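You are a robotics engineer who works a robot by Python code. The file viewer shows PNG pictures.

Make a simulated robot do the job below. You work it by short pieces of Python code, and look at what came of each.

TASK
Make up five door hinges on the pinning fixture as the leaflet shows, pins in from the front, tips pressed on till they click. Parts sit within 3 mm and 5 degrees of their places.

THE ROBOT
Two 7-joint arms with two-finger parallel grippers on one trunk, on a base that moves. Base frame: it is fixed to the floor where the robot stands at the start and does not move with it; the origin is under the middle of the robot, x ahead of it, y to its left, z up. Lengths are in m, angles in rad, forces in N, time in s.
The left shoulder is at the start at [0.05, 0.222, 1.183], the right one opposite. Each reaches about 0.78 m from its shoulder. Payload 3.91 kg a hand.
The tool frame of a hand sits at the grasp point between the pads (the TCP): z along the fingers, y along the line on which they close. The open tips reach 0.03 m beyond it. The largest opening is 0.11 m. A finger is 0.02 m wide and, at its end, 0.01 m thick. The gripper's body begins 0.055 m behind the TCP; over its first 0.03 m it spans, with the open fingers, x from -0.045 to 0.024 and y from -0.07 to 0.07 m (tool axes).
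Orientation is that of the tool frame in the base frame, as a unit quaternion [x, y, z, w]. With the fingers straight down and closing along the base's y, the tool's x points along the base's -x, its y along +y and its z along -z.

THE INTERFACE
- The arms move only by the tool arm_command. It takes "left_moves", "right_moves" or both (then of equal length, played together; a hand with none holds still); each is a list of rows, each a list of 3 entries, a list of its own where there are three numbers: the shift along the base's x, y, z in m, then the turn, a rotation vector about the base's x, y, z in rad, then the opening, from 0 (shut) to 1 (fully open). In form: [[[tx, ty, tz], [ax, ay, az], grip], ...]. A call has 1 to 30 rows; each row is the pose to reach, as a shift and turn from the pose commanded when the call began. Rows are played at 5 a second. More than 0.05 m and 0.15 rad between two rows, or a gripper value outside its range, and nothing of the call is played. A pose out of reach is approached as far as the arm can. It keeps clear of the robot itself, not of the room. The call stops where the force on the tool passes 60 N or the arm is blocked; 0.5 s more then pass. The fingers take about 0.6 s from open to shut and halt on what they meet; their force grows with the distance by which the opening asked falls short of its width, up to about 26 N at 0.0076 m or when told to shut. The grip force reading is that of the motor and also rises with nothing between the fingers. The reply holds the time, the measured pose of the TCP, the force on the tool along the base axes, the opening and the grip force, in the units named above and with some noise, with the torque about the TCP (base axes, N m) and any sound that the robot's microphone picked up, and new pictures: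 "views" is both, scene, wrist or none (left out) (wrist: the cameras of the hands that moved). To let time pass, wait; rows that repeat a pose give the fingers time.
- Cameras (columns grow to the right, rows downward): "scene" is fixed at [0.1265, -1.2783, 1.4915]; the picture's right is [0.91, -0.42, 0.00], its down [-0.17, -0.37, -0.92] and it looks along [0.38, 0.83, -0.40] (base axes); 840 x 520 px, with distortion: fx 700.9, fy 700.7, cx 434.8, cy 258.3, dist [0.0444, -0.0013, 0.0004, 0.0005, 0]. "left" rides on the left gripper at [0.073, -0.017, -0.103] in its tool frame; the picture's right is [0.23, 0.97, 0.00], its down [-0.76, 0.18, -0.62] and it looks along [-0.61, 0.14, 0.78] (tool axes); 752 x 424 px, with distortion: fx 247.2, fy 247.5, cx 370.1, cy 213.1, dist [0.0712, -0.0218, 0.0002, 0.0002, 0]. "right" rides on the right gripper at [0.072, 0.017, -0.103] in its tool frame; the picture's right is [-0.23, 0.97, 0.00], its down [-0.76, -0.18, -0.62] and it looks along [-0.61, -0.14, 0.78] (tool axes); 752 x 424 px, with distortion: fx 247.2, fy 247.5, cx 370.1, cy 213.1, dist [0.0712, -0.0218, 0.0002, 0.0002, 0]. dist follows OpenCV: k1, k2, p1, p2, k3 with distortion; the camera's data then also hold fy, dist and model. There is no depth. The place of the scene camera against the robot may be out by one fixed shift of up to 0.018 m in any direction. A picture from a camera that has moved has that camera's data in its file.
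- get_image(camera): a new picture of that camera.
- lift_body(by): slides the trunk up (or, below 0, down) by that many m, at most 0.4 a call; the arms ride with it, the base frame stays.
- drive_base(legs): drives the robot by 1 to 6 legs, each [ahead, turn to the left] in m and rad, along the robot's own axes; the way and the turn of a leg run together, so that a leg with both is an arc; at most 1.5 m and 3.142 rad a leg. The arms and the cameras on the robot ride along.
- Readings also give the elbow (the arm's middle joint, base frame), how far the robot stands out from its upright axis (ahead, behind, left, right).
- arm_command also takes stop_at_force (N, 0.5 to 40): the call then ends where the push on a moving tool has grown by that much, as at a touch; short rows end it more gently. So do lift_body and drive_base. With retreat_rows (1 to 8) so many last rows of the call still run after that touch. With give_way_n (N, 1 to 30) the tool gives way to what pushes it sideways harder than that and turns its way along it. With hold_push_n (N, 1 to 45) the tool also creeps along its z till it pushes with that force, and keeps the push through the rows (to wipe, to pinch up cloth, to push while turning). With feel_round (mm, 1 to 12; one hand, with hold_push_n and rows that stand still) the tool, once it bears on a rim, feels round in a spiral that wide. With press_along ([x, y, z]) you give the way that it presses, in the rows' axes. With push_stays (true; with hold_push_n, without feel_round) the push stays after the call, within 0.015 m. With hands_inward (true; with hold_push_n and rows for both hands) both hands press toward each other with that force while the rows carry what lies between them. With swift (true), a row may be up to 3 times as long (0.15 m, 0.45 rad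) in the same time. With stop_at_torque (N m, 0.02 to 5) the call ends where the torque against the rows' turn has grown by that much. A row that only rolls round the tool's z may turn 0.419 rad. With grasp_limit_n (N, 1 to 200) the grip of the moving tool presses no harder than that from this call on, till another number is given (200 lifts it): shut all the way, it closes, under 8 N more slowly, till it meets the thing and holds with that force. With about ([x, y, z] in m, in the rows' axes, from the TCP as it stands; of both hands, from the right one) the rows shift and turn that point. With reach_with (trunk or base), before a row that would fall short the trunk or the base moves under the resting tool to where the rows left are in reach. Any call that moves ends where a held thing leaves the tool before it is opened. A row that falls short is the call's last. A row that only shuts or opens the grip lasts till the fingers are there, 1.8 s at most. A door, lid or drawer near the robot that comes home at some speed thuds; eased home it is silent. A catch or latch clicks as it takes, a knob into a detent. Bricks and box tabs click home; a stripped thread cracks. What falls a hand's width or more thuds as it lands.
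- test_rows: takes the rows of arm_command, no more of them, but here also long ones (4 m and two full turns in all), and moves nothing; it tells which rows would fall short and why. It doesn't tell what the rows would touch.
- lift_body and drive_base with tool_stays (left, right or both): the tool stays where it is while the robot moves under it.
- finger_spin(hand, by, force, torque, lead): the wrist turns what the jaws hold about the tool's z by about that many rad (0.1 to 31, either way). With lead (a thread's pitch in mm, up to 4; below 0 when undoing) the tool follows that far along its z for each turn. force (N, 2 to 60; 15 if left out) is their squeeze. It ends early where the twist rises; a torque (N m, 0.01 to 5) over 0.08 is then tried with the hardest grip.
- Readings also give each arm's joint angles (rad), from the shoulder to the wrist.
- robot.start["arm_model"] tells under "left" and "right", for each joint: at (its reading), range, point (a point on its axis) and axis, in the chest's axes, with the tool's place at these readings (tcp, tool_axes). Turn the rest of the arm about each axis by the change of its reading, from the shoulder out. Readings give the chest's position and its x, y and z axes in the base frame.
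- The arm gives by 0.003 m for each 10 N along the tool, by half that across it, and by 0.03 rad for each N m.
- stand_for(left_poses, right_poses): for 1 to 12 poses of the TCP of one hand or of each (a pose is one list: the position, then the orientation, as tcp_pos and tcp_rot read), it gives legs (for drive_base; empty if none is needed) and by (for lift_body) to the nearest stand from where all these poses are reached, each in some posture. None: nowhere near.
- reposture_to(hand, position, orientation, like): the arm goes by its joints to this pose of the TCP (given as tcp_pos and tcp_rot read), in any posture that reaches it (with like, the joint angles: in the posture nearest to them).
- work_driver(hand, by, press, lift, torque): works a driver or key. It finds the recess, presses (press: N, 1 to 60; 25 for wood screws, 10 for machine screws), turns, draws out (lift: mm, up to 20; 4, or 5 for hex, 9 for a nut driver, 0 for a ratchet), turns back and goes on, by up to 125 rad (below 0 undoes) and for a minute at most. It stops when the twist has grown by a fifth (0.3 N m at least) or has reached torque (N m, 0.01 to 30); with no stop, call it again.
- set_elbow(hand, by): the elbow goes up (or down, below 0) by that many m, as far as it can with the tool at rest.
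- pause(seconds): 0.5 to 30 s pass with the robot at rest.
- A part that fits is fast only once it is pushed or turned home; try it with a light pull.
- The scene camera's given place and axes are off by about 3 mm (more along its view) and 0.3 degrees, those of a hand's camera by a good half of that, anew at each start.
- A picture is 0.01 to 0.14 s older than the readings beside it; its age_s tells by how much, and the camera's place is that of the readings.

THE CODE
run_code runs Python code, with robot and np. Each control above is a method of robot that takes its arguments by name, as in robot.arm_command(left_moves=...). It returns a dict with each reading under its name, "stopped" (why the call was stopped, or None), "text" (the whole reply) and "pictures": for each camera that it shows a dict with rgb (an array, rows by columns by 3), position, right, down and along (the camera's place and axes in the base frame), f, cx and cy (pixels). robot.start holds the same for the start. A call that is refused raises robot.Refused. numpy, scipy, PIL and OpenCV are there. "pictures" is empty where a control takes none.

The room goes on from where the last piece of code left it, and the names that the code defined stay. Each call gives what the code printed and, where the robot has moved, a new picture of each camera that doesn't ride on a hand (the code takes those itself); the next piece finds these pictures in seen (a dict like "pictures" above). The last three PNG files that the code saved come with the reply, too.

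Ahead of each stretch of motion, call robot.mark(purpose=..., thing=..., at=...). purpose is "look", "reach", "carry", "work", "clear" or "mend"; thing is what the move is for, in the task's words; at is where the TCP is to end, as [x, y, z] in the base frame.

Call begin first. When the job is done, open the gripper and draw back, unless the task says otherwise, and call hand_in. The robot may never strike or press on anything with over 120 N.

Request:
begin()

```text
The code runs in /workdir/runs/start0.
time_s: 0.0
left_tcp_pos: [0.4264, 0.2451, 1.1497]
left_tcp_rot: [-0.001, 1.0, 0.001, 0.0]
left_wrist_force: [0.4, 0.1, 0.3]
left_moment: [0.0, -0.01, 0.0]
left_width: 0.1101
left_finger_force: 0.0
left_joint angles: [1.766, 0.892, -1.309, 1.74, -1.367, 1.953, -2.236]
left_elbow: [0.2462, 0.4438, 1.2286]
right_tcp_pos: [0.3117, -0.454, 1.0538]
right_tcp_rot: [0.001, 1.0, -0.001, 0.0]
right_wrist_force: [0.1, -0.5, 0.3]
right_moment: [0.02, 0.0, -0.02]
right_width: 0.11
right_finger_force: 0.1
right_joint angles: [0.668, 1.791, -0.586, 1.981, 1.765, -1.587, 0.283]
right_elbow: [0.0306, -0.5151, 1.2347]
trunk travel left (down, up): [-0.425, 0.057]
robot x, y, heading: [-0.0007, -0.0022, 0.006]
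stands out: [0.474, 0.293, 0.51, 0.577]
chest position: [-0.0002, 0.001, 1.1834]
chest axes: [[1.0, 0.0, 0.0], [0.0, 1.0, 0.0], [0.0, 0.0, 1.0]]
at 0 s; pictures: scene
```

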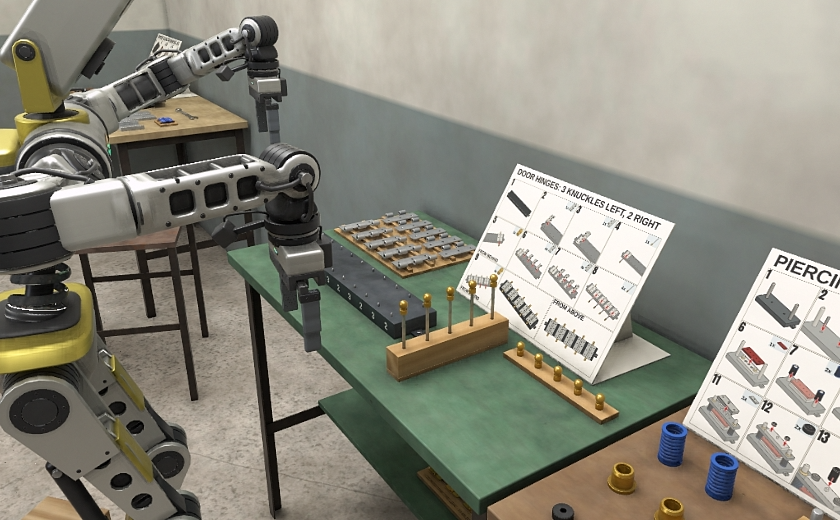

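```python
from PIL import Image
import cv2, json
print(robot.start.keys())
print(robot.start['text'])
print(json.dumps(robot.start['arm_model'],default=lambda x: np.asarray(x).tolist()))
P={}
for c in ['scene','left','right']:
    r=robot.get_image(camera=c)
    p=r['pictures'][c]
    P[c]=p
    print(c,{k:v for k,v in p.items() if k!='rgb'})
im=Image.fromarray(P['scene']['rgb']).crop((440,140,700,400)).resize((1300,1300),Image.LANCZOS); im.save('leaf.png')
Image.fromarray(P['left']['rgb']).resize((1504,848),Image.LANCZOS).save('l.png')
Image.fromarray(P['right']['rgb']).resize((1504,848),Image.LANCZOS).save('r.png')
```

```text
dict_keys(['stopped', 'text', 'time_s', 'left_tcp_pos', 'left_tcp_rot', 'left_wrist_force', 'left_moment', 'left_width', 'left_finger_force', 'left_joint angles', 'left_elbow', 'right_tcp_pos', 'right_tcp_rot', 'right_wrist_force', 'right_moment', 'right_width', 'right_finger_force', 'right_joint angles', 'right_elbow', 'trunk travel left (down, up)', 'robot x, y, heading', 'stands out', 'chest position', 'chest axes', 'pictures', 'arm_model'])
time_s: 0.0
left_tcp_pos: [0.4264, 0.2451, 1.1497]
left_tcp_rot: [-0.001, 1.0, 0.001, 0.0]
left_wrist_force: [0.4, 0.1, 0.3]
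left_moment: [0.0, -0.01, 0.0]
left_width: 0.1101
left_finger_force: 0.0
left_joint angles: [1.766, 0.892, -1.309, 1.74, -1.367, 1.953, -2.236]
left_elbow: [0.2462, 0.4438, 1.2286]
right_tcp_pos: [0.3117, -0.454, 1.0538]
right_tcp_rot: [0.001, 1.0, -0.001, 0.0]
right_wrist_force: [0.1, -0.5, 0.3]
right_moment: [0.02, 0.0, -0.02]
right_width: 0.11
right_finger_force: 0.1
right_joint angles: [0.668, 1.791, -0.586, 1.981, 1.765, -1.587, 0.283]
right_elbow: [0.0306, -0.5151, 1.2347]
trunk travel left (down, up): [-0.425, 0.057]
robot x, y, heading: [-0.0007, -0.0022, 0.006]
stands out: [0.474, 0.293, 0.51, 0.577]
chest position: [-0.0002, 0.001, 1.1834]
chest axes: [[1.0, 0.0, 0.0], [0.0, 1.0, 0.0], [0.0, 0.0, 1.0]]
{"left": {"at": [1.76697, 0.89204, -1.30882, 1.73992, -1.36607, 1.95372, -2.23559], "range": [[-1.15192, 2.96706], [-0.40143, 2.56563], [-2.56563, 2.56563], [0.03491, 2.51327], [-2.86234, 2.86234], [-2.00713, 2.00713], [-3.00197, 3.00197]], "point": [[0.05, 0.1578, 0.0], [0.05, 0.2222, 0.0], [0.105, 0.2917, 0.0109], [0.247, 0.4418, 0.0444], [0.3143, 0.3879, 0.0827], [0.4266, 0.2452, 0.156], [0.4266, 0.2451, 0.101]], "axis": [[0.0, -1.0, 0.0], [-0.1949, 0.0, 0.9808], [-0.6158, -0.7784, -0.1224], [0.386, -0.1626, -0.9081], [-0.5734, 0.7288, -0.3743], [0.786, 0.6182, -0.0005], [0.0, 0.0008, 1.0]], "slides": [false, false, false, false, false, false, false], "tcp": [0.4266, 0.245, -0.034], "tool_axes": [[-1.0, -0.0017, 0.0], [-0.0017, 1.0, -0.0008], [0.0, -0.0008, -1.0]]}, "right": {"at": [0.66776, 1.79001, -0.58573, 1.9813, 1.76523, -1.58738, 0.28327], "range": [[-1.15192, 2.96706], [-0.40143, 2.56563], [-2.56563, 2.56563], [0.03491, 2.51327], [-2.86234, 2.86234], [-2.00713, 2.00713], [-3.00197, 3.00197]], "point": [[0.05, -0.1578, 0.0], [0.05, -0.2222, 0.0], [0.038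, -0.3094, 0.0152], [0.0297, -0.5151, 0.0526], [0.1236, -0.5082, 0.058], [0.3116, -0.4535, 0.0613], [0.3116, -0.4535, 0.0063]], "axis": [[0.0, -1.0, 0.0], [-0.7852, 0.0, -0.6193], [-0.1346, -0.9761, 0.1707], [-0.0697, 0.1812, 0.981], [0.9601, 0.2793, 0.0166], [0.2794, -0.9602, 0.0001], [0.0001, -0.0001, -1.0]], "slides": [false, false, false, false, false, false, false], "tcp": [0.3116, -0.4536, -0.1287], "tool_axes": [[-1.0, 0.0002, -0.0001], [0.0002, 1.0, -0.0001], [0.0001, -0.0001, -1.0]]}}
scene {'position': array([ 0.1265, -1.2783,  1.4915]), 'right': array([ 0.9096, -0.4156,  0.    ]), 'down': array([-0.1669, -0.3652, -0.9158]), 'along': array([ 0.3806,  0.833 , -0.4015]), 'f': 700.9, 'cx': 434.8, 'cy': 258.3, 'fy': 700.7, 'dist': array([ 0.0444, -0.0013,  0.0004,  0.0005,  0.    ]), 'model': 'radial', 'age_s': 0.035}
left {'position': array([0.3531, 0.2287, 1.2519]), 'right': array([-0.2292,  0.9734, -0.0015]), 'down': array([0.7616, 0.1803, 0.6224]), 'along': array([ 0.6061,  0.1415, -0.7827]), 'f': 247.2, 'cx': 370.1, 'cy': 213.1, 'fy': 247.5, 'dist': array([ 0.0712, -0.0218,  0.0002,  0.0002,  0.    ]), 'model': 'radial', 'age_s': 0.044}
right {'position': array([ 0.2392, -0.4354,  1.1585]), 'right': array([ 2.276e-01,  9.737e-01, -3.000e-04]), 'down': array([ 0.7609, -0.1778,  0.624 ]), 'along': array([ 0.6076, -0.1422, -0.7814]), 'f': 247.2, 'cx': 370.1, 'cy': 213.1, 'fy': 247.5, 'dist': array([ 0.0712, -0.0218,  0.0002,  0.0002,  0.    ]), 'model': 'radial', 'age_s': 0.036}
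at 0 s; pictures: leaf.png, l.png, r.png
```

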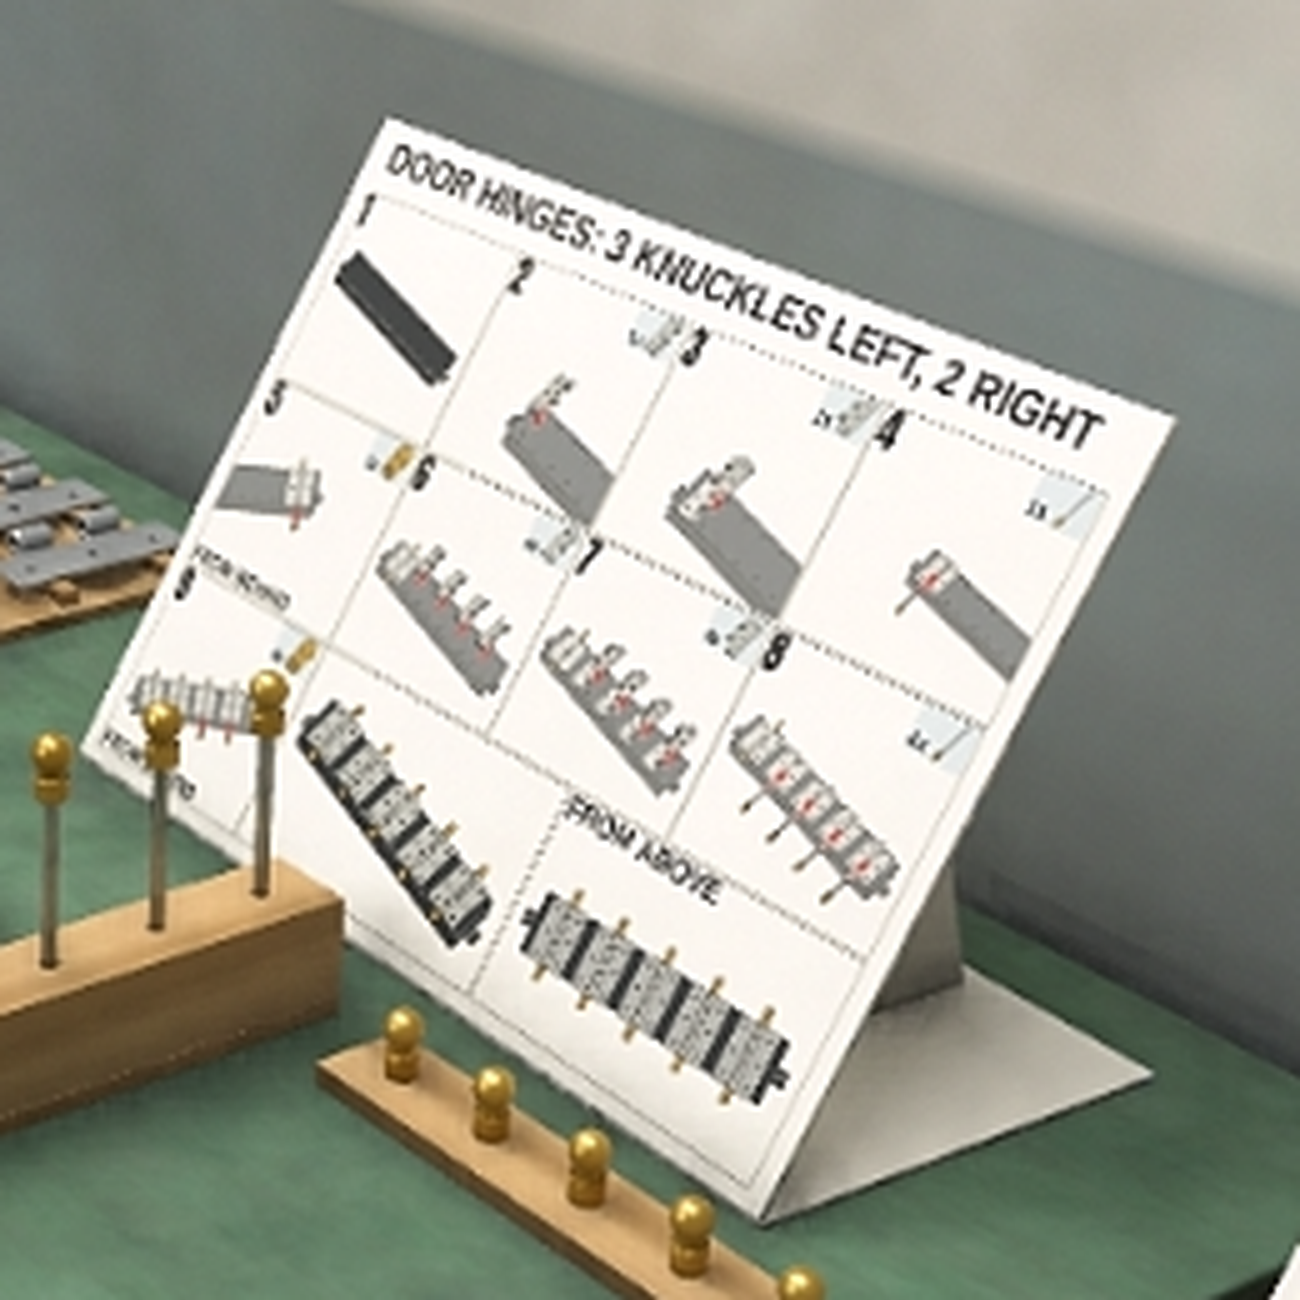

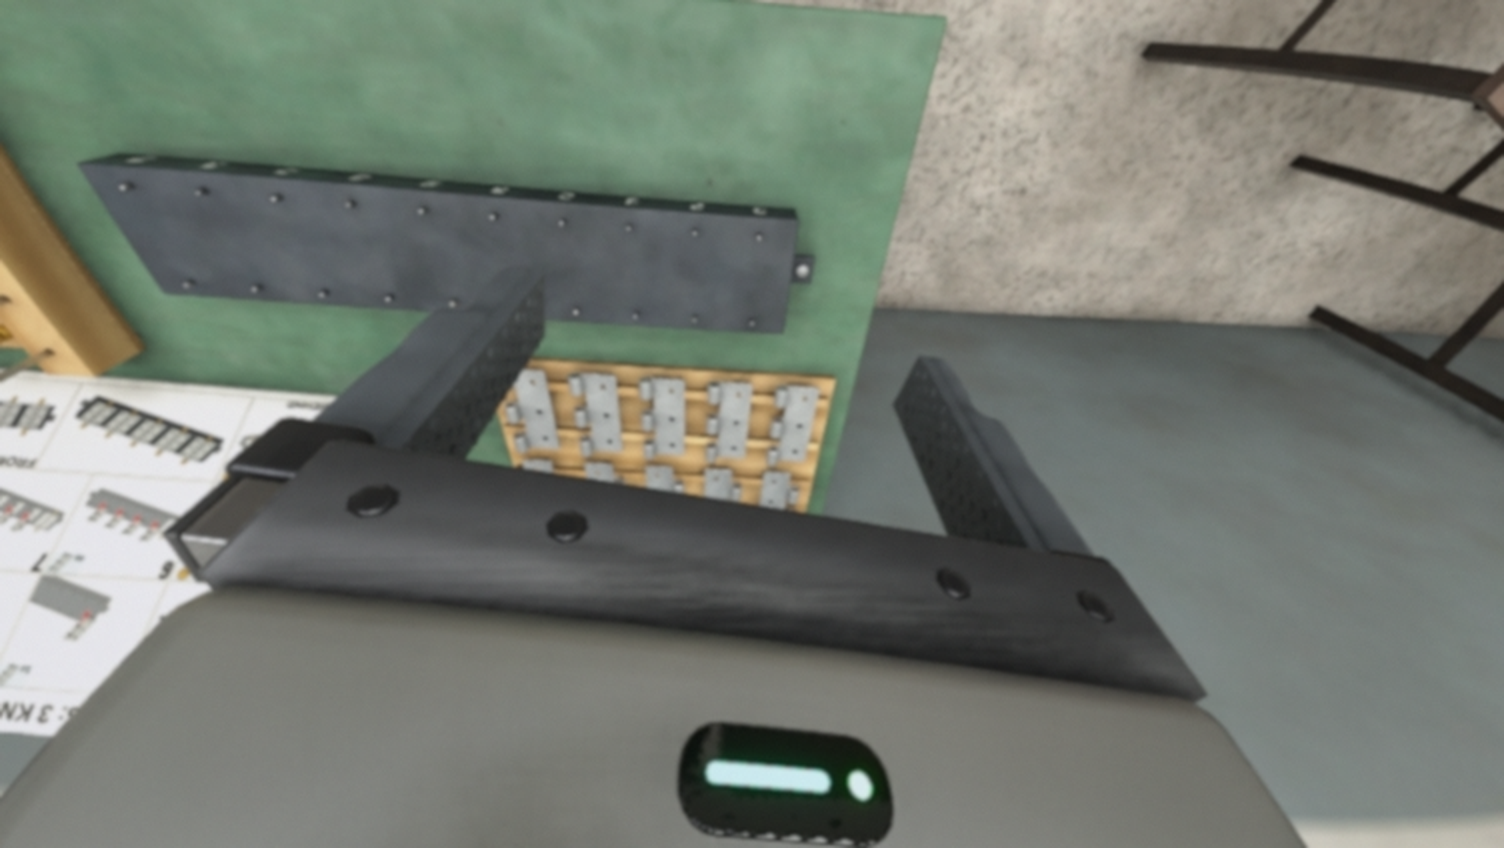

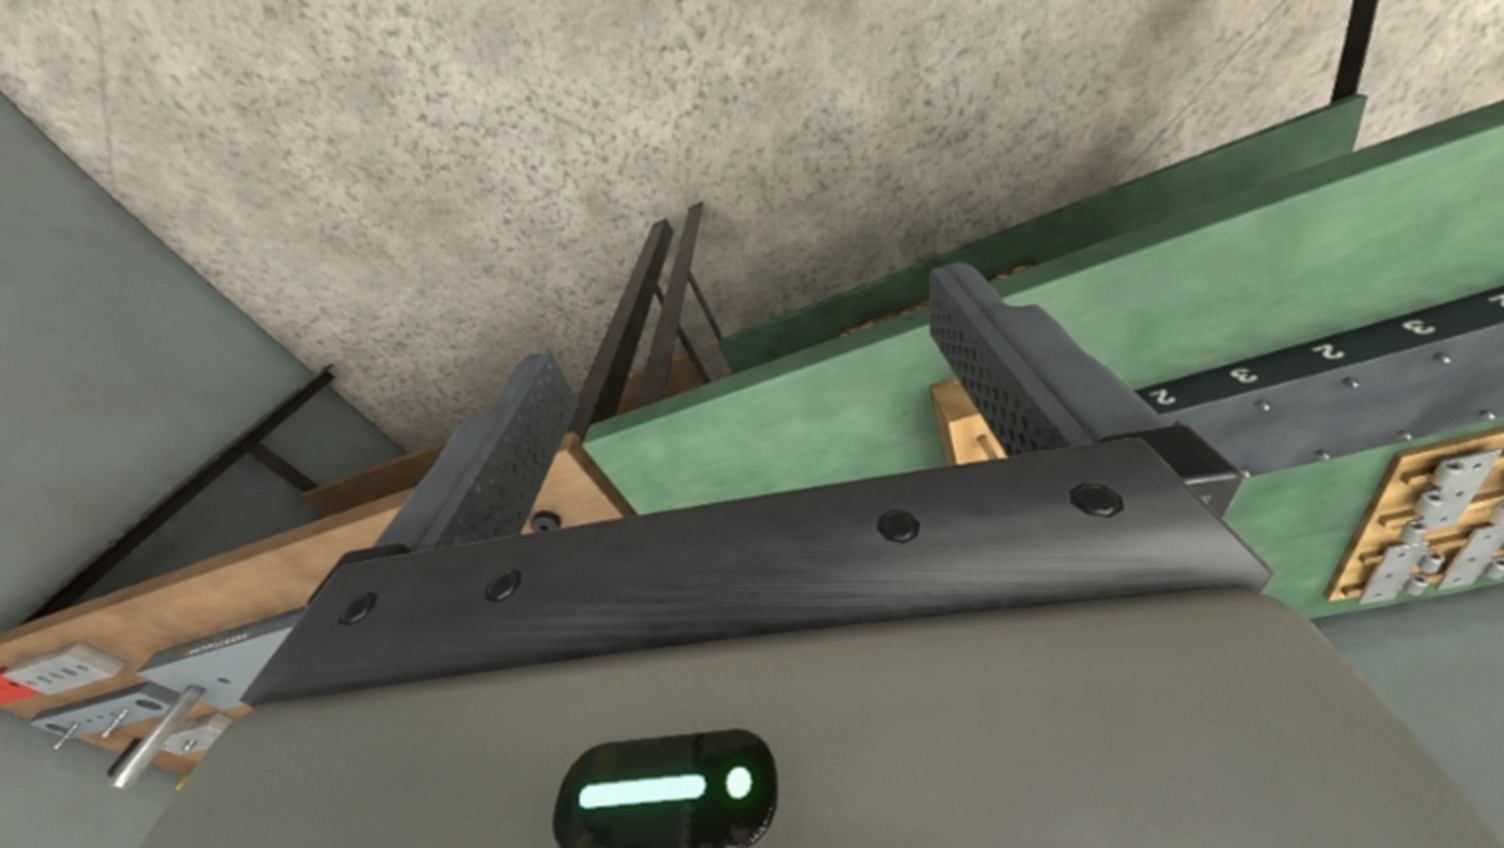

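```python
from scipy.spatial.transform import Rotation as Rot
def grab(c,n=6):
    ps=[robot.get_image(camera=c)['pictures'][c] for i in range(n)]
    p=dict(ps[-1]); p['rgb']=np.clip(np.mean([q['rgb'].astype(float) for q in ps],0)+.5,0,255).astype(np.uint8)
    for k in ['position','right','down','along']:
        p[k]=np.mean([q[k] for q in ps],0)
    return p
def Kof(p): return np.array([[p['f'],0,p['cx']],[0,p['fy'],p['cy']],[0,0,1.]])
def Rof(p): 
    R=np.array([p['right'],p['down'],p['along']]).T
    u,s,vt=np.linalg.svd(R); return u@vt
def ray(p,uv):
    uv=np.asarray(uv,float).reshape(-1,1,2)
    n=cv2.undistortPointsIter(uv,Kof(p),np.asarray(p['dist'],float),None,None,(3,50,1e-9)).reshape(-1,2)
    d=np.c_[n,np.ones(len(n))]@Rof(p).T
    return d/np.linalg.norm(d,axis=1)[:,None]
def onz(p,uv,z):
    d=ray(p,uv); t=(z-p['position'][2])/d[:,2]
    return p['position']+d*t[:,None]
def proj(p,X):
    X=np.asarray(X,float).reshape(-1,3)
    c=(X-p['position'])@Rof(p)
    x=c[:,0]/c[:,2]; y=c[:,1]/c[:,2]; r2=x*x+y*y
    k1,k2,p1,p2,k3=p['dist']
    f=1+k1*r2+k2*r2*r2+k3*r2**3
    xd=x*f+2*p1*x*y+p2*(r2+2*x*x); yd=y*f+p1*(r2+2*y*y)+2*p2*x*y
    o=np.c_[p['f']*xd+p['cx'],p['fy']*yd+p['cy']]
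    o[(c[:,2]<=0)|(r2>3.6)]=-1e4
    return o
def tri(obs):
    A=np.zeros((3,3));b=np.zeros(3)
    for p,uv in obs:
        d=ray(p,uv)[0]; M=np.eye(3)-np.outer(d,d); A+=M;b+=M@p['position']
    X=np.linalg.solve(A,b)
    return X,[np.round(proj(p,X)[0]-np.array(uv),1) for p,uv in obs]
def crop(p,box,s,name,grid=True):
    x0,y0,x1,y1=box
    im=p['rgb'][y0:y1,x0:x1]
    im=cv2.resize(im,None,fx=s,fy=s,interpolation=cv2.INTER_CUBIC)
    if grid:
        st=10 if (x1-x0)<=200 else 20 if (x1-x0)<=400 else 50
        for x in range((x0//st+1)*st,x1,st):
            u=int((x-x0+.5)*s); cv2.line(im,(u,0),(u,8),(255,0,0),1); cv2.putText(im,str(x),(u-14,22),0,.4,(255,0,0),1)
        for y in range((y0//st+1)*st,y1,st):
            v=int((y-y0+.5)*s); cv2.line(im,(0,v),(8,v),(255,0,0),1); cv2.putText(im,str(y),(10,v+4),0,.4,(255,0,0),1)
    if name: Image.fromarray(im).save(name)
    return im
def ortho(p,z,xr,yr,res,name=None,grid=0.01):
    # picture: up = +x, left = +y
    xs=np.arange(xr[1],xr[0],-res); ys=np.arange(yr[1],yr[0],-res)
    Xg,Yg=np.meshgrid(xs,ys,indexing='ij')
    uv=proj(p,np.c_[Xg.ravel(),Yg.ravel(),np.full(Xg.size,z)]).astype(np.float32).reshape(*Xg.shape,2)
    im=cv2.remap(p['rgb'],uv[...,0],uv[...,1],cv2.INTER_CUBIC)
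    if grid:
        for x in np.arange(np.ceil(xr[0]/grid)*grid,xr[1],grid):
            v=int(round((xr[1]-x)/res)); cv2.line(im,(0,v),(8,v),(255,0,0),1); cv2.putText(im,'%.0f'%(x*1000),(10,v+4),0,.4,(255,0,0),1)
        for y in np.arange(np.ceil(yr[0]/grid)*grid,yr[1],grid):
            u=int(round((yr[1]-y)/res)); cv2.line(im,(u,0),(u,8),(255,0,0),1); cv2.putText(im,'%.0f'%(y*1000),(u-12,22),0,.4,(255,0,0),1)
    if name: Image.fromarray(im).save(name)
    return im
S0=grab('scene',12); L0=grab('left',12); R0=grab('right',12)
crop(S0,(310,195,520,350),7,'a.png')
crop(S0,(375,260,635,435),6,'b.png')
crop(L0,(20,60,440,270),4,'c.png')
```

```text
at 0 s; pictures: a.png, b.png, c.png
```

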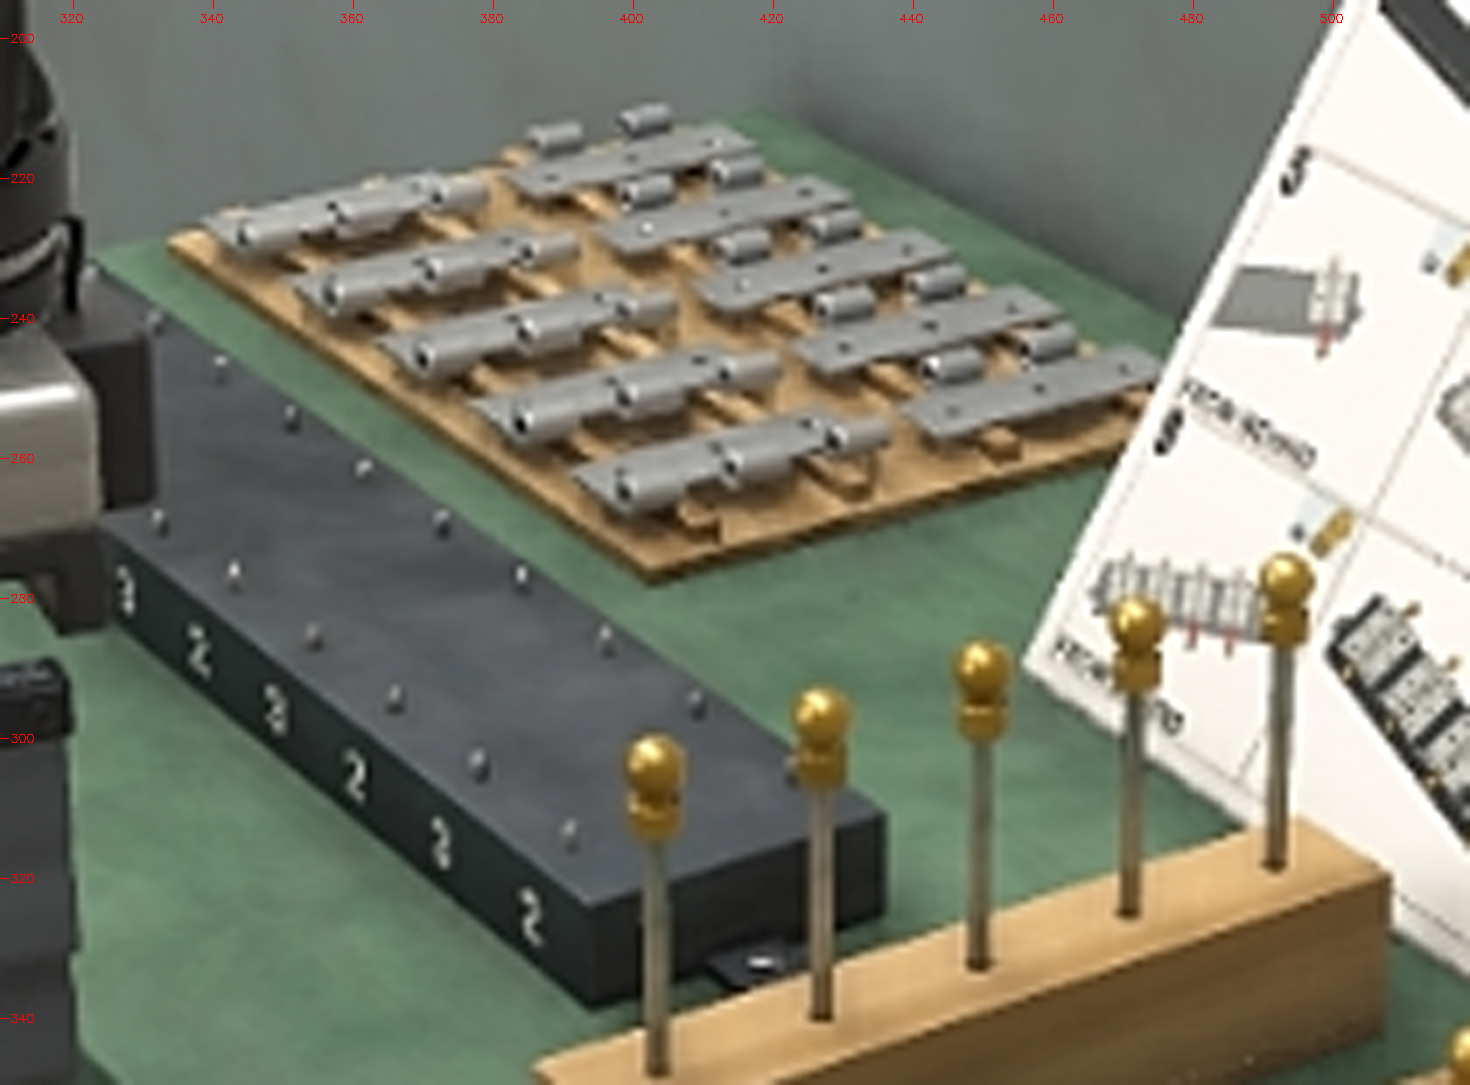

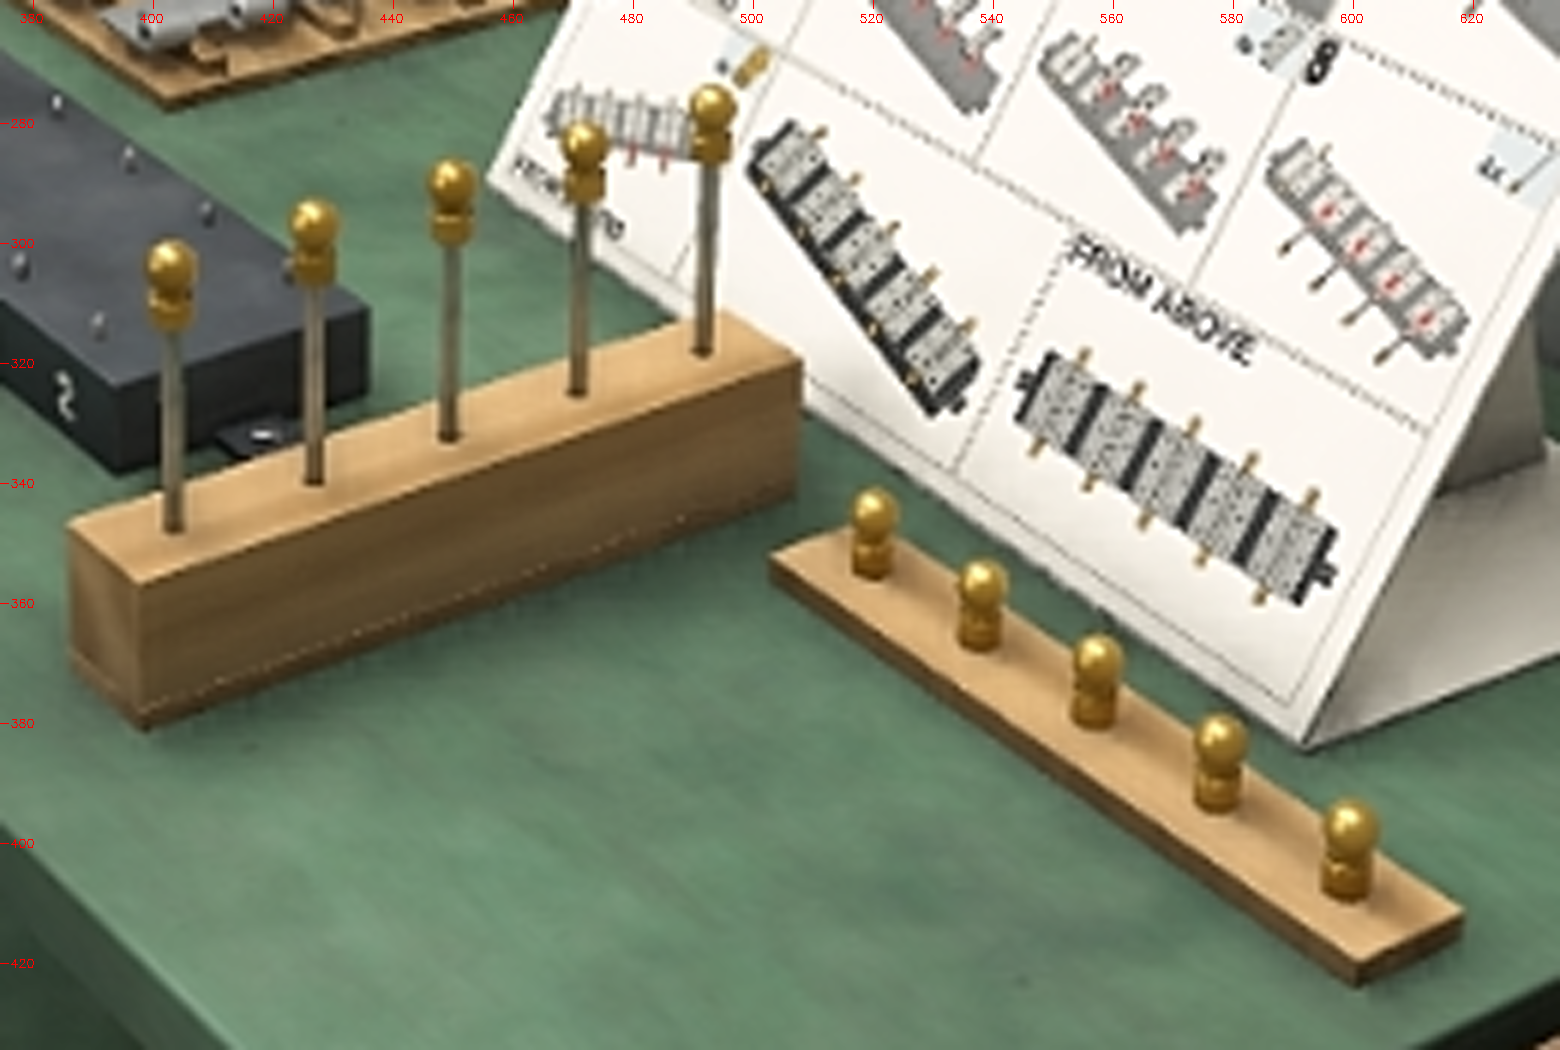

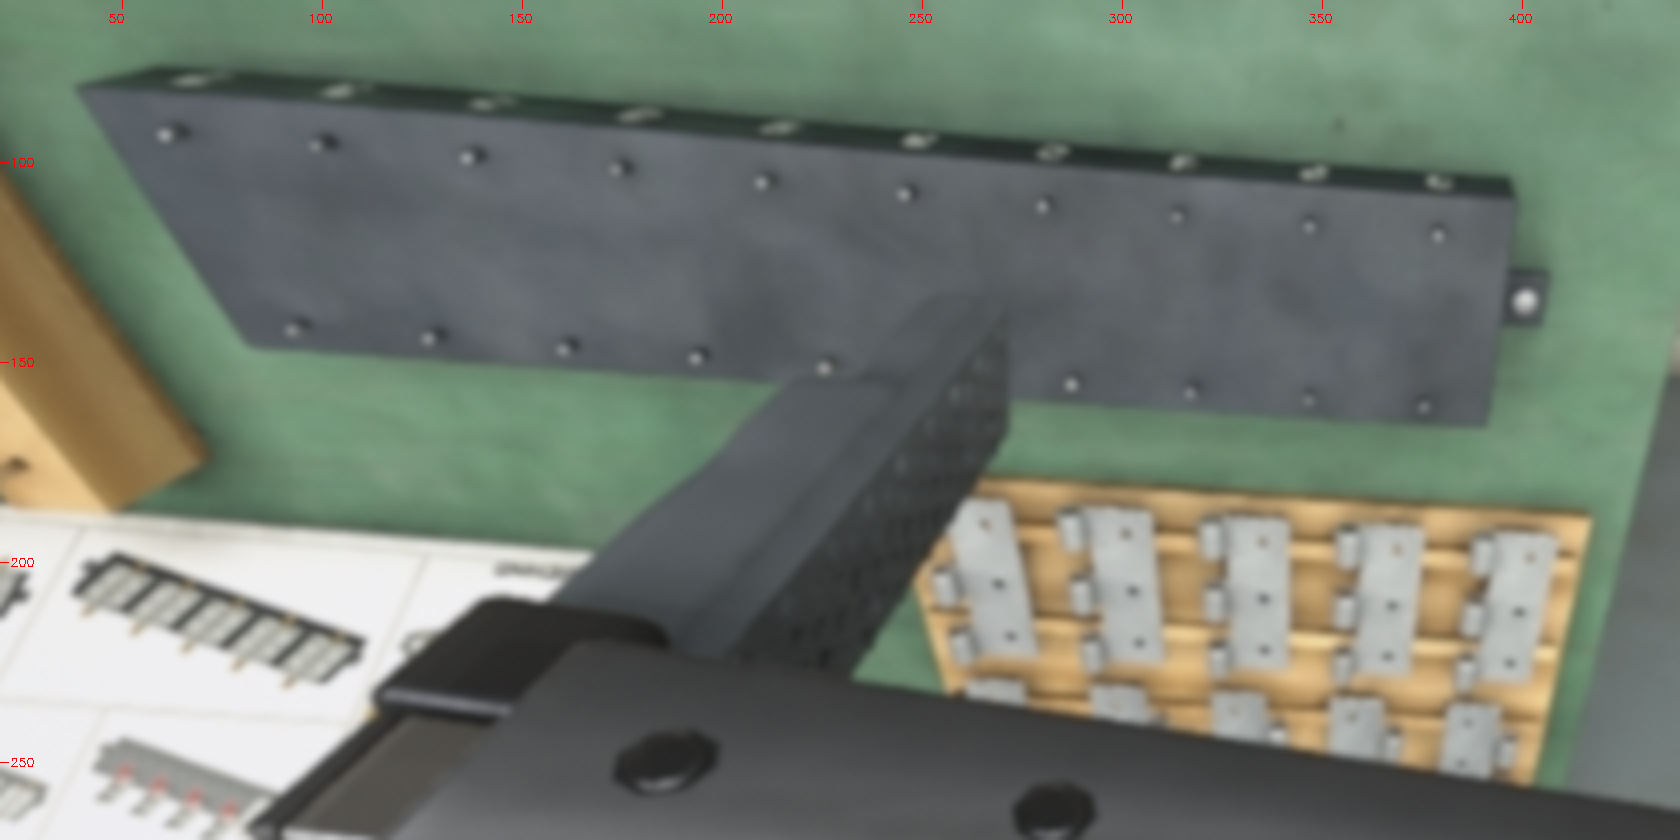

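```python
def A(u,v): return (310+u/7-.5,195+v/7-.5)
def B(u,v): return (375+u/6-.5,260+v/6-.5)
def C(u,v): return (20+u/4-.5,60+v/4-.5)
print('fix nr',tri([(S0,A(595,905)),(L0,C(78,88))]))
print('fix fr',tri([(S0,A(885,815)),(L0,C(248,347))]))
print('fix nr bottom',tri([(S0,A(597,1008)),(L0,C(158,66))]))
print('peg n10',tri([(S0,A(570,830)),(L0,C(165,134))]))
print('peg n9',tri([(S0,A(478,760)),(L0,C(318,145))]))
print('peg n8',tri([(S0,A(394,694)),(L0,C(468,157))]))
print('peg n7',tri([(S0,A(313,632)),(L0,C(617,168))]))
print('peg n6',tri([(S0,A(234,570)),(L0,C(762,182))]))
print('peg n5',tri([(S0,A(158,517)),(L0,C(905,194))]))
print('peg f9',tri([(S0,A(697,698)),(L0,C(430,338))]))
print('peg f8',tri([(S0,A(607,636)),(L0,C(564,348))]))
print('peg f7',tri([(S0,A(521,574)),(L0,C(696,357))]))
print('peg f6',tri([(S0,A(442,519)),(L0,C(824,367))]))
print('peg f4',tri([(S0,A(291,413)),(L0,C(1071,384))]))
print('peg f3',tri([(S0,A(220,364)),(L0,C(1191,392))]))
print('peg f2',tri([(S0,A(155,317)),(L0,C(1309,400))]))
print('peg f1',tri([(S0,A(90,272)),(L0,C(1424,407))]))
print('tray nl',tri([(S0,A(166,240)),(L0,C(1592,515))]))
# leaflet
src=np.float32([[517.3,163],[675,223.3],[592.5,384],[455.5,289.5]])
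dst=np.float32([[0,0],[1600,0],[1600,1200],[0,1200]])
H=cv2.getPerspectiveTransform(src,dst)
Image.fromarray(cv2.warpPerspective(S0['rgb'],H,(1600,1200),flags=cv2.INTER_LANCZOS4)).save('leaf.png')
```

```text
fix nr (array([ 0.5376922 , -0.20055441,  0.85425177]), [array([ 0.8, -0.5]), array([ 0.1, -1.3])])
fix fr (array([ 0.63076801, -0.18479821,  0.85419595]), [array([ 1.1, -1. ]), array([ 0.3, -1.7])])
fix nr bottom (array([ 0.53719395, -0.20117354,  0.82302394]), [array([ 0.7, -0.5]), array([ 0.1, -1.1])])
peg n10 (array([ 0.54335438, -0.17014253,  0.86143174]), [array([ 1.1, -0.8]), array([ 0.2, -1.9])])
peg n9 (array([ 0.53508695, -0.12054335,  0.86120826]), [array([ 1.1, -0.7]), array([ 0.1, -1.9])])
peg n8 (array([ 0.52715991, -0.07201521,  0.8611958 ]), [array([ 1. , -0.6]), array([ 0.1, -1.7])])
peg n7 (array([ 0.51880019, -0.02325718,  0.86092791]), [array([ 0.8, -0.5]), array([ 0.1, -1.4])])
peg n6 (array([0.51048195, 0.02586776, 0.86187625]), [array([ 0.9, -0.5]), array([ 0.2, -1.5])])
peg n5 (array([0.50193491, 0.07482332, 0.86100168]), [array([ 1. , -0.6]), array([ 0.2, -1.8])])
peg f9 (array([ 0.60574846, -0.10904253,  0.86063177]), [array([ 0.9, -0.7]), array([ 0.2, -1.4])])
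peg f8 (array([ 0.59751508, -0.0602944 ,  0.86066799]), [array([ 0.9, -0.8]), array([ 0.2, -1.5])])
peg f7 (array([ 0.58895134, -0.01103775,  0.86128211]), [array([ 0.8, -0.6]), array([ 0.2, -1.3])])
peg f6 (array([0.58121879, 0.03735221, 0.86097612]), [array([ 0.8, -0.6]), array([ 0.2, -1.4])])
peg f4 (array([0.56451668, 0.13504651, 0.86136812]), [array([ 0.8, -0.5]), array([ 0.2, -1.2])])
peg f3 (array([0.55613644, 0.18419951, 0.86138885]), [array([ 0.8, -0.5]), array([ 0.3, -1.3])])
peg f2 (array([0.5484851 , 0.23348876, 0.86110976]), [array([ 0.7, -0.4]), array([ 0.3, -1.1])])
peg f1 (array([0.54000852, 0.28220511, 0.86142319]), [array([ 0.7, -0.4]), array([ 0.3, -1.1])])
tray nl (array([0.59559953, 0.38376249, 0.82801597]), [array([ 0.3, -0.2]), array([ 0.2, -0.5])])
at 0 s; pictures: leaf.png
```

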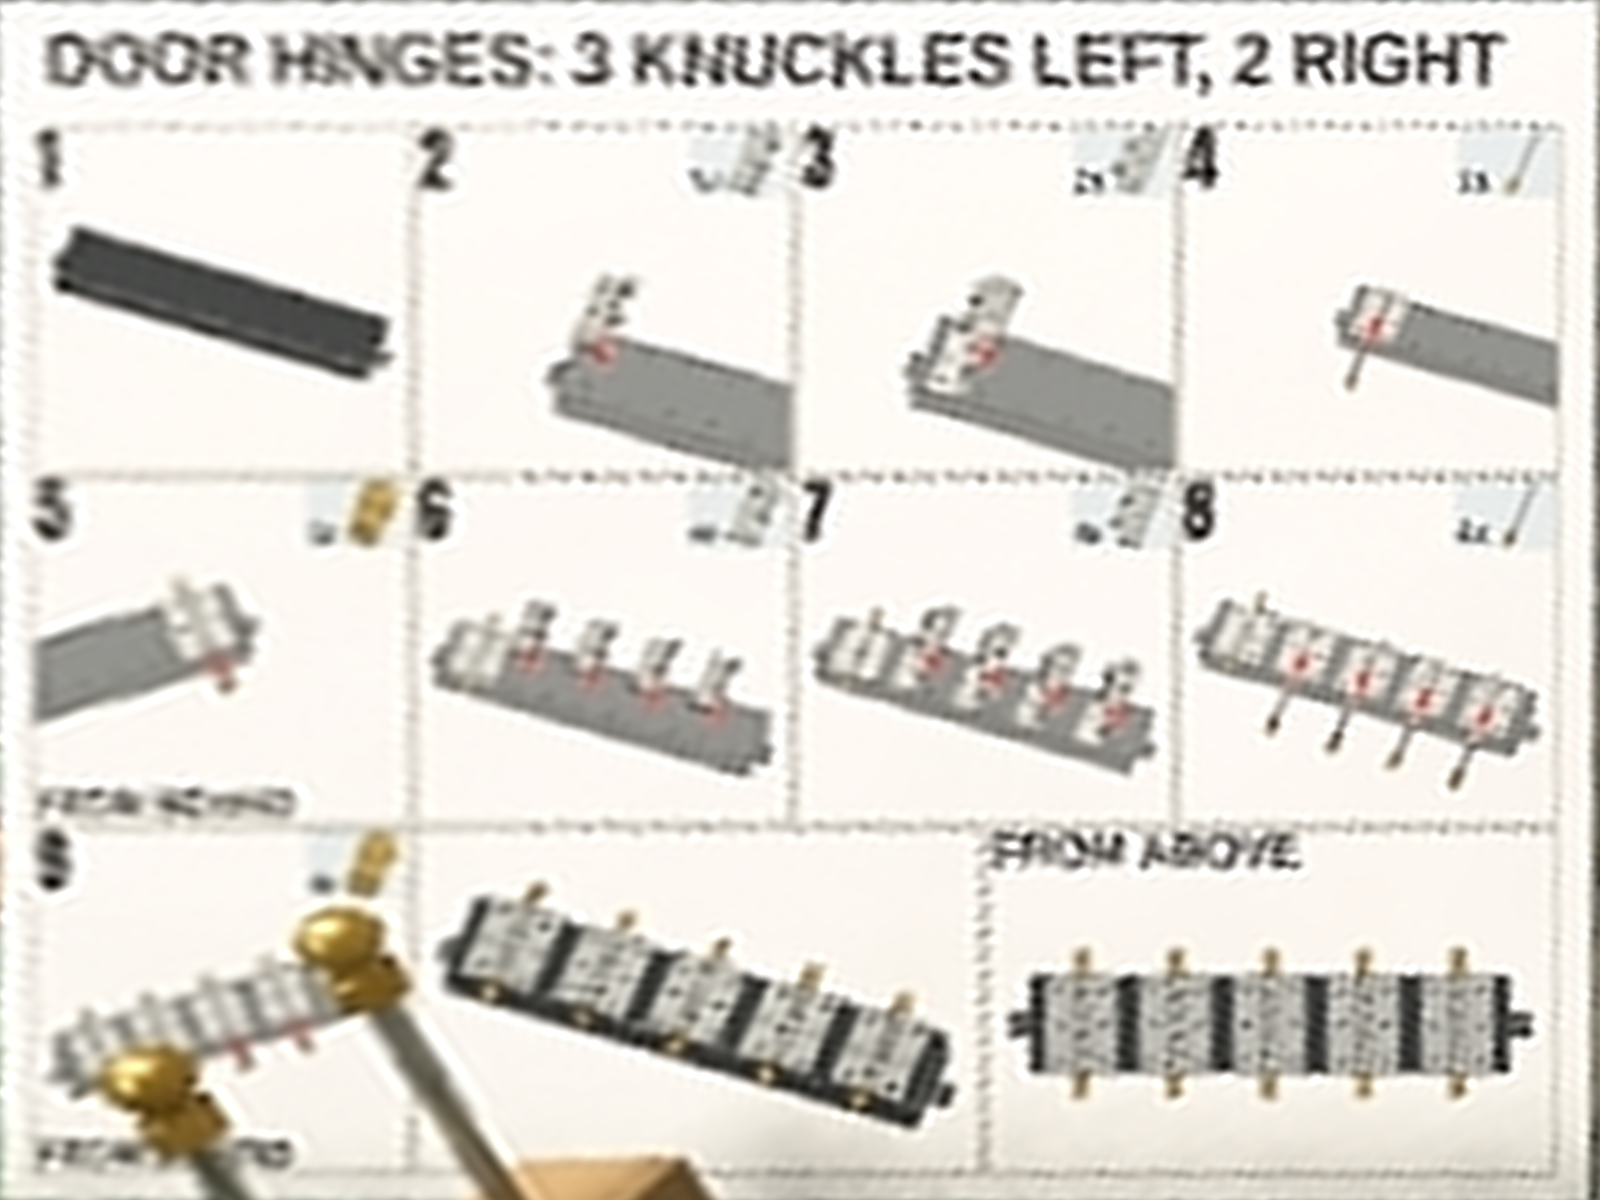

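```python
np.set_printoptions(precision=4,suppress=True,linewidth=160)
yaw=np.radians(9.6)
Rb=Rot.from_euler('z',yaw).as_matrix()
def tb(X): return np.asarray(X)@Rb
def fb(X): return np.asarray(X)@Rb.T
zt=0.823
for n,uv in dict(blk_nl_bot=B(70,668),blk_nr_bot=B(145,730),blk_fr_bot=B(797,495),strip_nl=B(771,580),strip_nr=B(1358,988),strip_fr=B(1463,932),leaflet_l=B(486,185),leaflet_r=B(1305,748),tray_nr=A(655,587),table_nl=(228,250),table_nr=(480,503),table_fr=(728,369),table_fl=A(757,110)).items():
    X=onz(S0,uv,zt)[0]; print(n,X,tb(X))
def hgt(p,uv,XY):
    d=ray(p,uv)[0]; t=np.dot(np.array(XY[:2])-p['position'][:2],d[:2])/np.dot(d[:2],d[:2]); return p['position']+t*d
X=onz(S0,B(145,730),zt)[0]; zb=hgt(S0,B(141,585),X)[2]; print('block top',zb)
X=onz(S0,B(1358,988),zt)[0]; zs=hgt(S0,B(1360,965),X)[2]; print('strip top',zs)
pb=[(174,527),(315,481),(449,436),(577,391),(703,351)]
pt=[(171,266),(314,226),(451,185),(584,146),(712,110)]
pc=[(170,326),(314,282),(451,240),(584,199),(711,161)]
for a,b,c in zip(pb,pt,pc):
    X=onz(S0,B(*a),zb)[0]; print('pin',X,tb(X),'ball',hgt(S0,B(*b),X),'collar bottom',hgt(S0,B(*c),X)[2], 'mm/px',np.dot(X-S0['position'],S0['along'])/700.9/6*1000)
tb_=[(871,568),(979,639),(1094,716),(1216,799),(1345,888)]
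tt=[(874,513),(982,585),(1098,659),(1220,740),(1351,826)]
for a,b in zip(tb_,tt):
    X=onz(S0,B(*a),zs)[0]; print('tip',X,tb(X),'ball',hgt(S0,B(*b),X), 'mm/px',np.dot(X-S0['position'],S0['along'])/700.9/6*1000)
def orthob(p,z,xr,yr,res,name=None,grid=0.01):
    q=dict(p)
    for k in ['position','right','down','along']: q[k]=tb(p[k])
    return ortho(q,z,xr,yr,res,name,grid)
orthob(L0,0.838,(0.48,0.92),(-0.35,0.35),0.0005,'a.png',0.02)
orthob(S0,0.838,(0.62,0.92),(-0.08,0.32),0.0003,'b.png',0.02)
crop(S0,(385,270,615,420),7,'c.png')
print(tb([[0.54335438, -0.17014253,  0.86143174],[0.50193491, 0.07482332, 0.86100168],[0.54000852, 0.28220511, 0.86142319],[ 0.60574846, -0.10904253,  0.86063177],[ 0.5376922 , -0.20055441,  0.85425177],[ 0.63076801, -0.18479821,  0.85419595]]))
```

```text
blk_nl_bot [ 0.481  -0.2991  0.823 ] [ 0.4244 -0.3752  0.823 ]
blk_nr_bot [ 0.4889 -0.3378  0.823 ] [ 0.4257 -0.4146  0.823 ]
blk_fr_bot [ 0.7216 -0.3013  0.823 ] [ 0.6612 -0.4174  0.823 ]
strip_nl [ 0.6895 -0.3414  0.823 ] [ 0.6229 -0.4516  0.823 ]
strip_nr [ 0.7283 -0.5751  0.823 ] [ 0.6222 -0.6885  0.823 ]
strip_fr [ 0.7678 -0.567   0.823 ] [ 0.6625 -0.6871  0.823 ]
leaflet_l [ 0.7293 -0.066   0.823 ] [ 0.7081 -0.1867  0.823 ]
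leaflet_r [ 0.7815 -0.4803  0.823 ] [ 0.6904 -0.6039  0.823 ]
tray_nr [0.6495 0.0367 0.823 ] [ 0.6465 -0.0722  0.823 ]
table_nl [0.3235 0.3636 0.823 ] [0.3796 0.3045 0.823 ]
table_nr [ 0.4805 -0.6468  0.823 ] [ 0.3659 -0.7179  0.823 ]
table_fr [ 1.0239 -0.5376  0.823 ] [ 0.9199 -0.7009  0.823 ]
table_fl [0.8564 0.4354 0.823 ] [0.917  0.2865 0.823 ]
block top 0.870578713511708
strip top 0.8300987438821533
pin [ 0.5088 -0.3127  0.8706] [ 0.4496 -0.3932  0.8706] ball [ 0.5094 -0.313   0.9541] collar bottom 0.9353182655592763 mm/px 0.28514214720043457
pin [ 0.5558 -0.3059  0.8706] [ 0.497  -0.3943  0.8706] ball [ 0.5559 -0.3059  0.9535] collar bottom 0.9356496968004612 mm/px 0.2907525060059603
pin [ 0.6026 -0.2984  0.8706] [ 0.5444 -0.3947  0.8706] ball [ 0.6025 -0.2984  0.9534] collar bottom 0.9356498551340923 mm/px 0.2964672169963336
pin [ 0.6496 -0.2898  0.8706] [ 0.5922 -0.3941  0.8706] ball [ 0.65   -0.29    0.9528] collar bottom 0.9353464348530953 mm/px 0.3024173304238235
pin [ 0.6964 -0.2835  0.8706] [ 0.6394 -0.3957  0.8706] ball [ 0.6965 -0.2835  0.9526] collar bottom 0.9355650919736541 mm/px 0.3079157406273837
tip [ 0.714  -0.3578  0.8301] [ 0.6443 -0.4718  0.8301] ball [ 0.714  -0.3578  0.849 ] mm/px 0.2986470109134966
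tip [ 0.7223 -0.4043  0.8301] [ 0.6447 -0.5191  0.8301] ball [ 0.7221 -0.4042  0.8482] mm/px 0.29018373187374985
tip [ 0.7302 -0.4515  0.8301] [ 0.6447 -0.567   0.8301] ball [ 0.7301 -0.4514  0.8488] mm/px 0.2815479232913942
tip [ 0.7377 -0.4991  0.8301] [ 0.6442 -0.6151  0.8301] ball [ 0.7374 -0.4988  0.849 ] mm/px 0.27281714933351847
tip [ 0.7449 -0.5465  0.8301] [ 0.6433 -0.6631  0.8301] ball [ 0.7447 -0.5464  0.8495] mm/px 0.2640615331413543
[[ 0.5074 -0.2584  0.8614]
 [ 0.5074 -0.0099  0.861 ]
 [ 0.5795  0.1882  0.8614]
 [ 0.5791 -0.2085  0.8606]
 [ 0.4967 -0.2874  0.8543]
 [ 0.5911 -0.2874  0.8542]]
at 0 s; pictures: a.png, b.png, c.png
```

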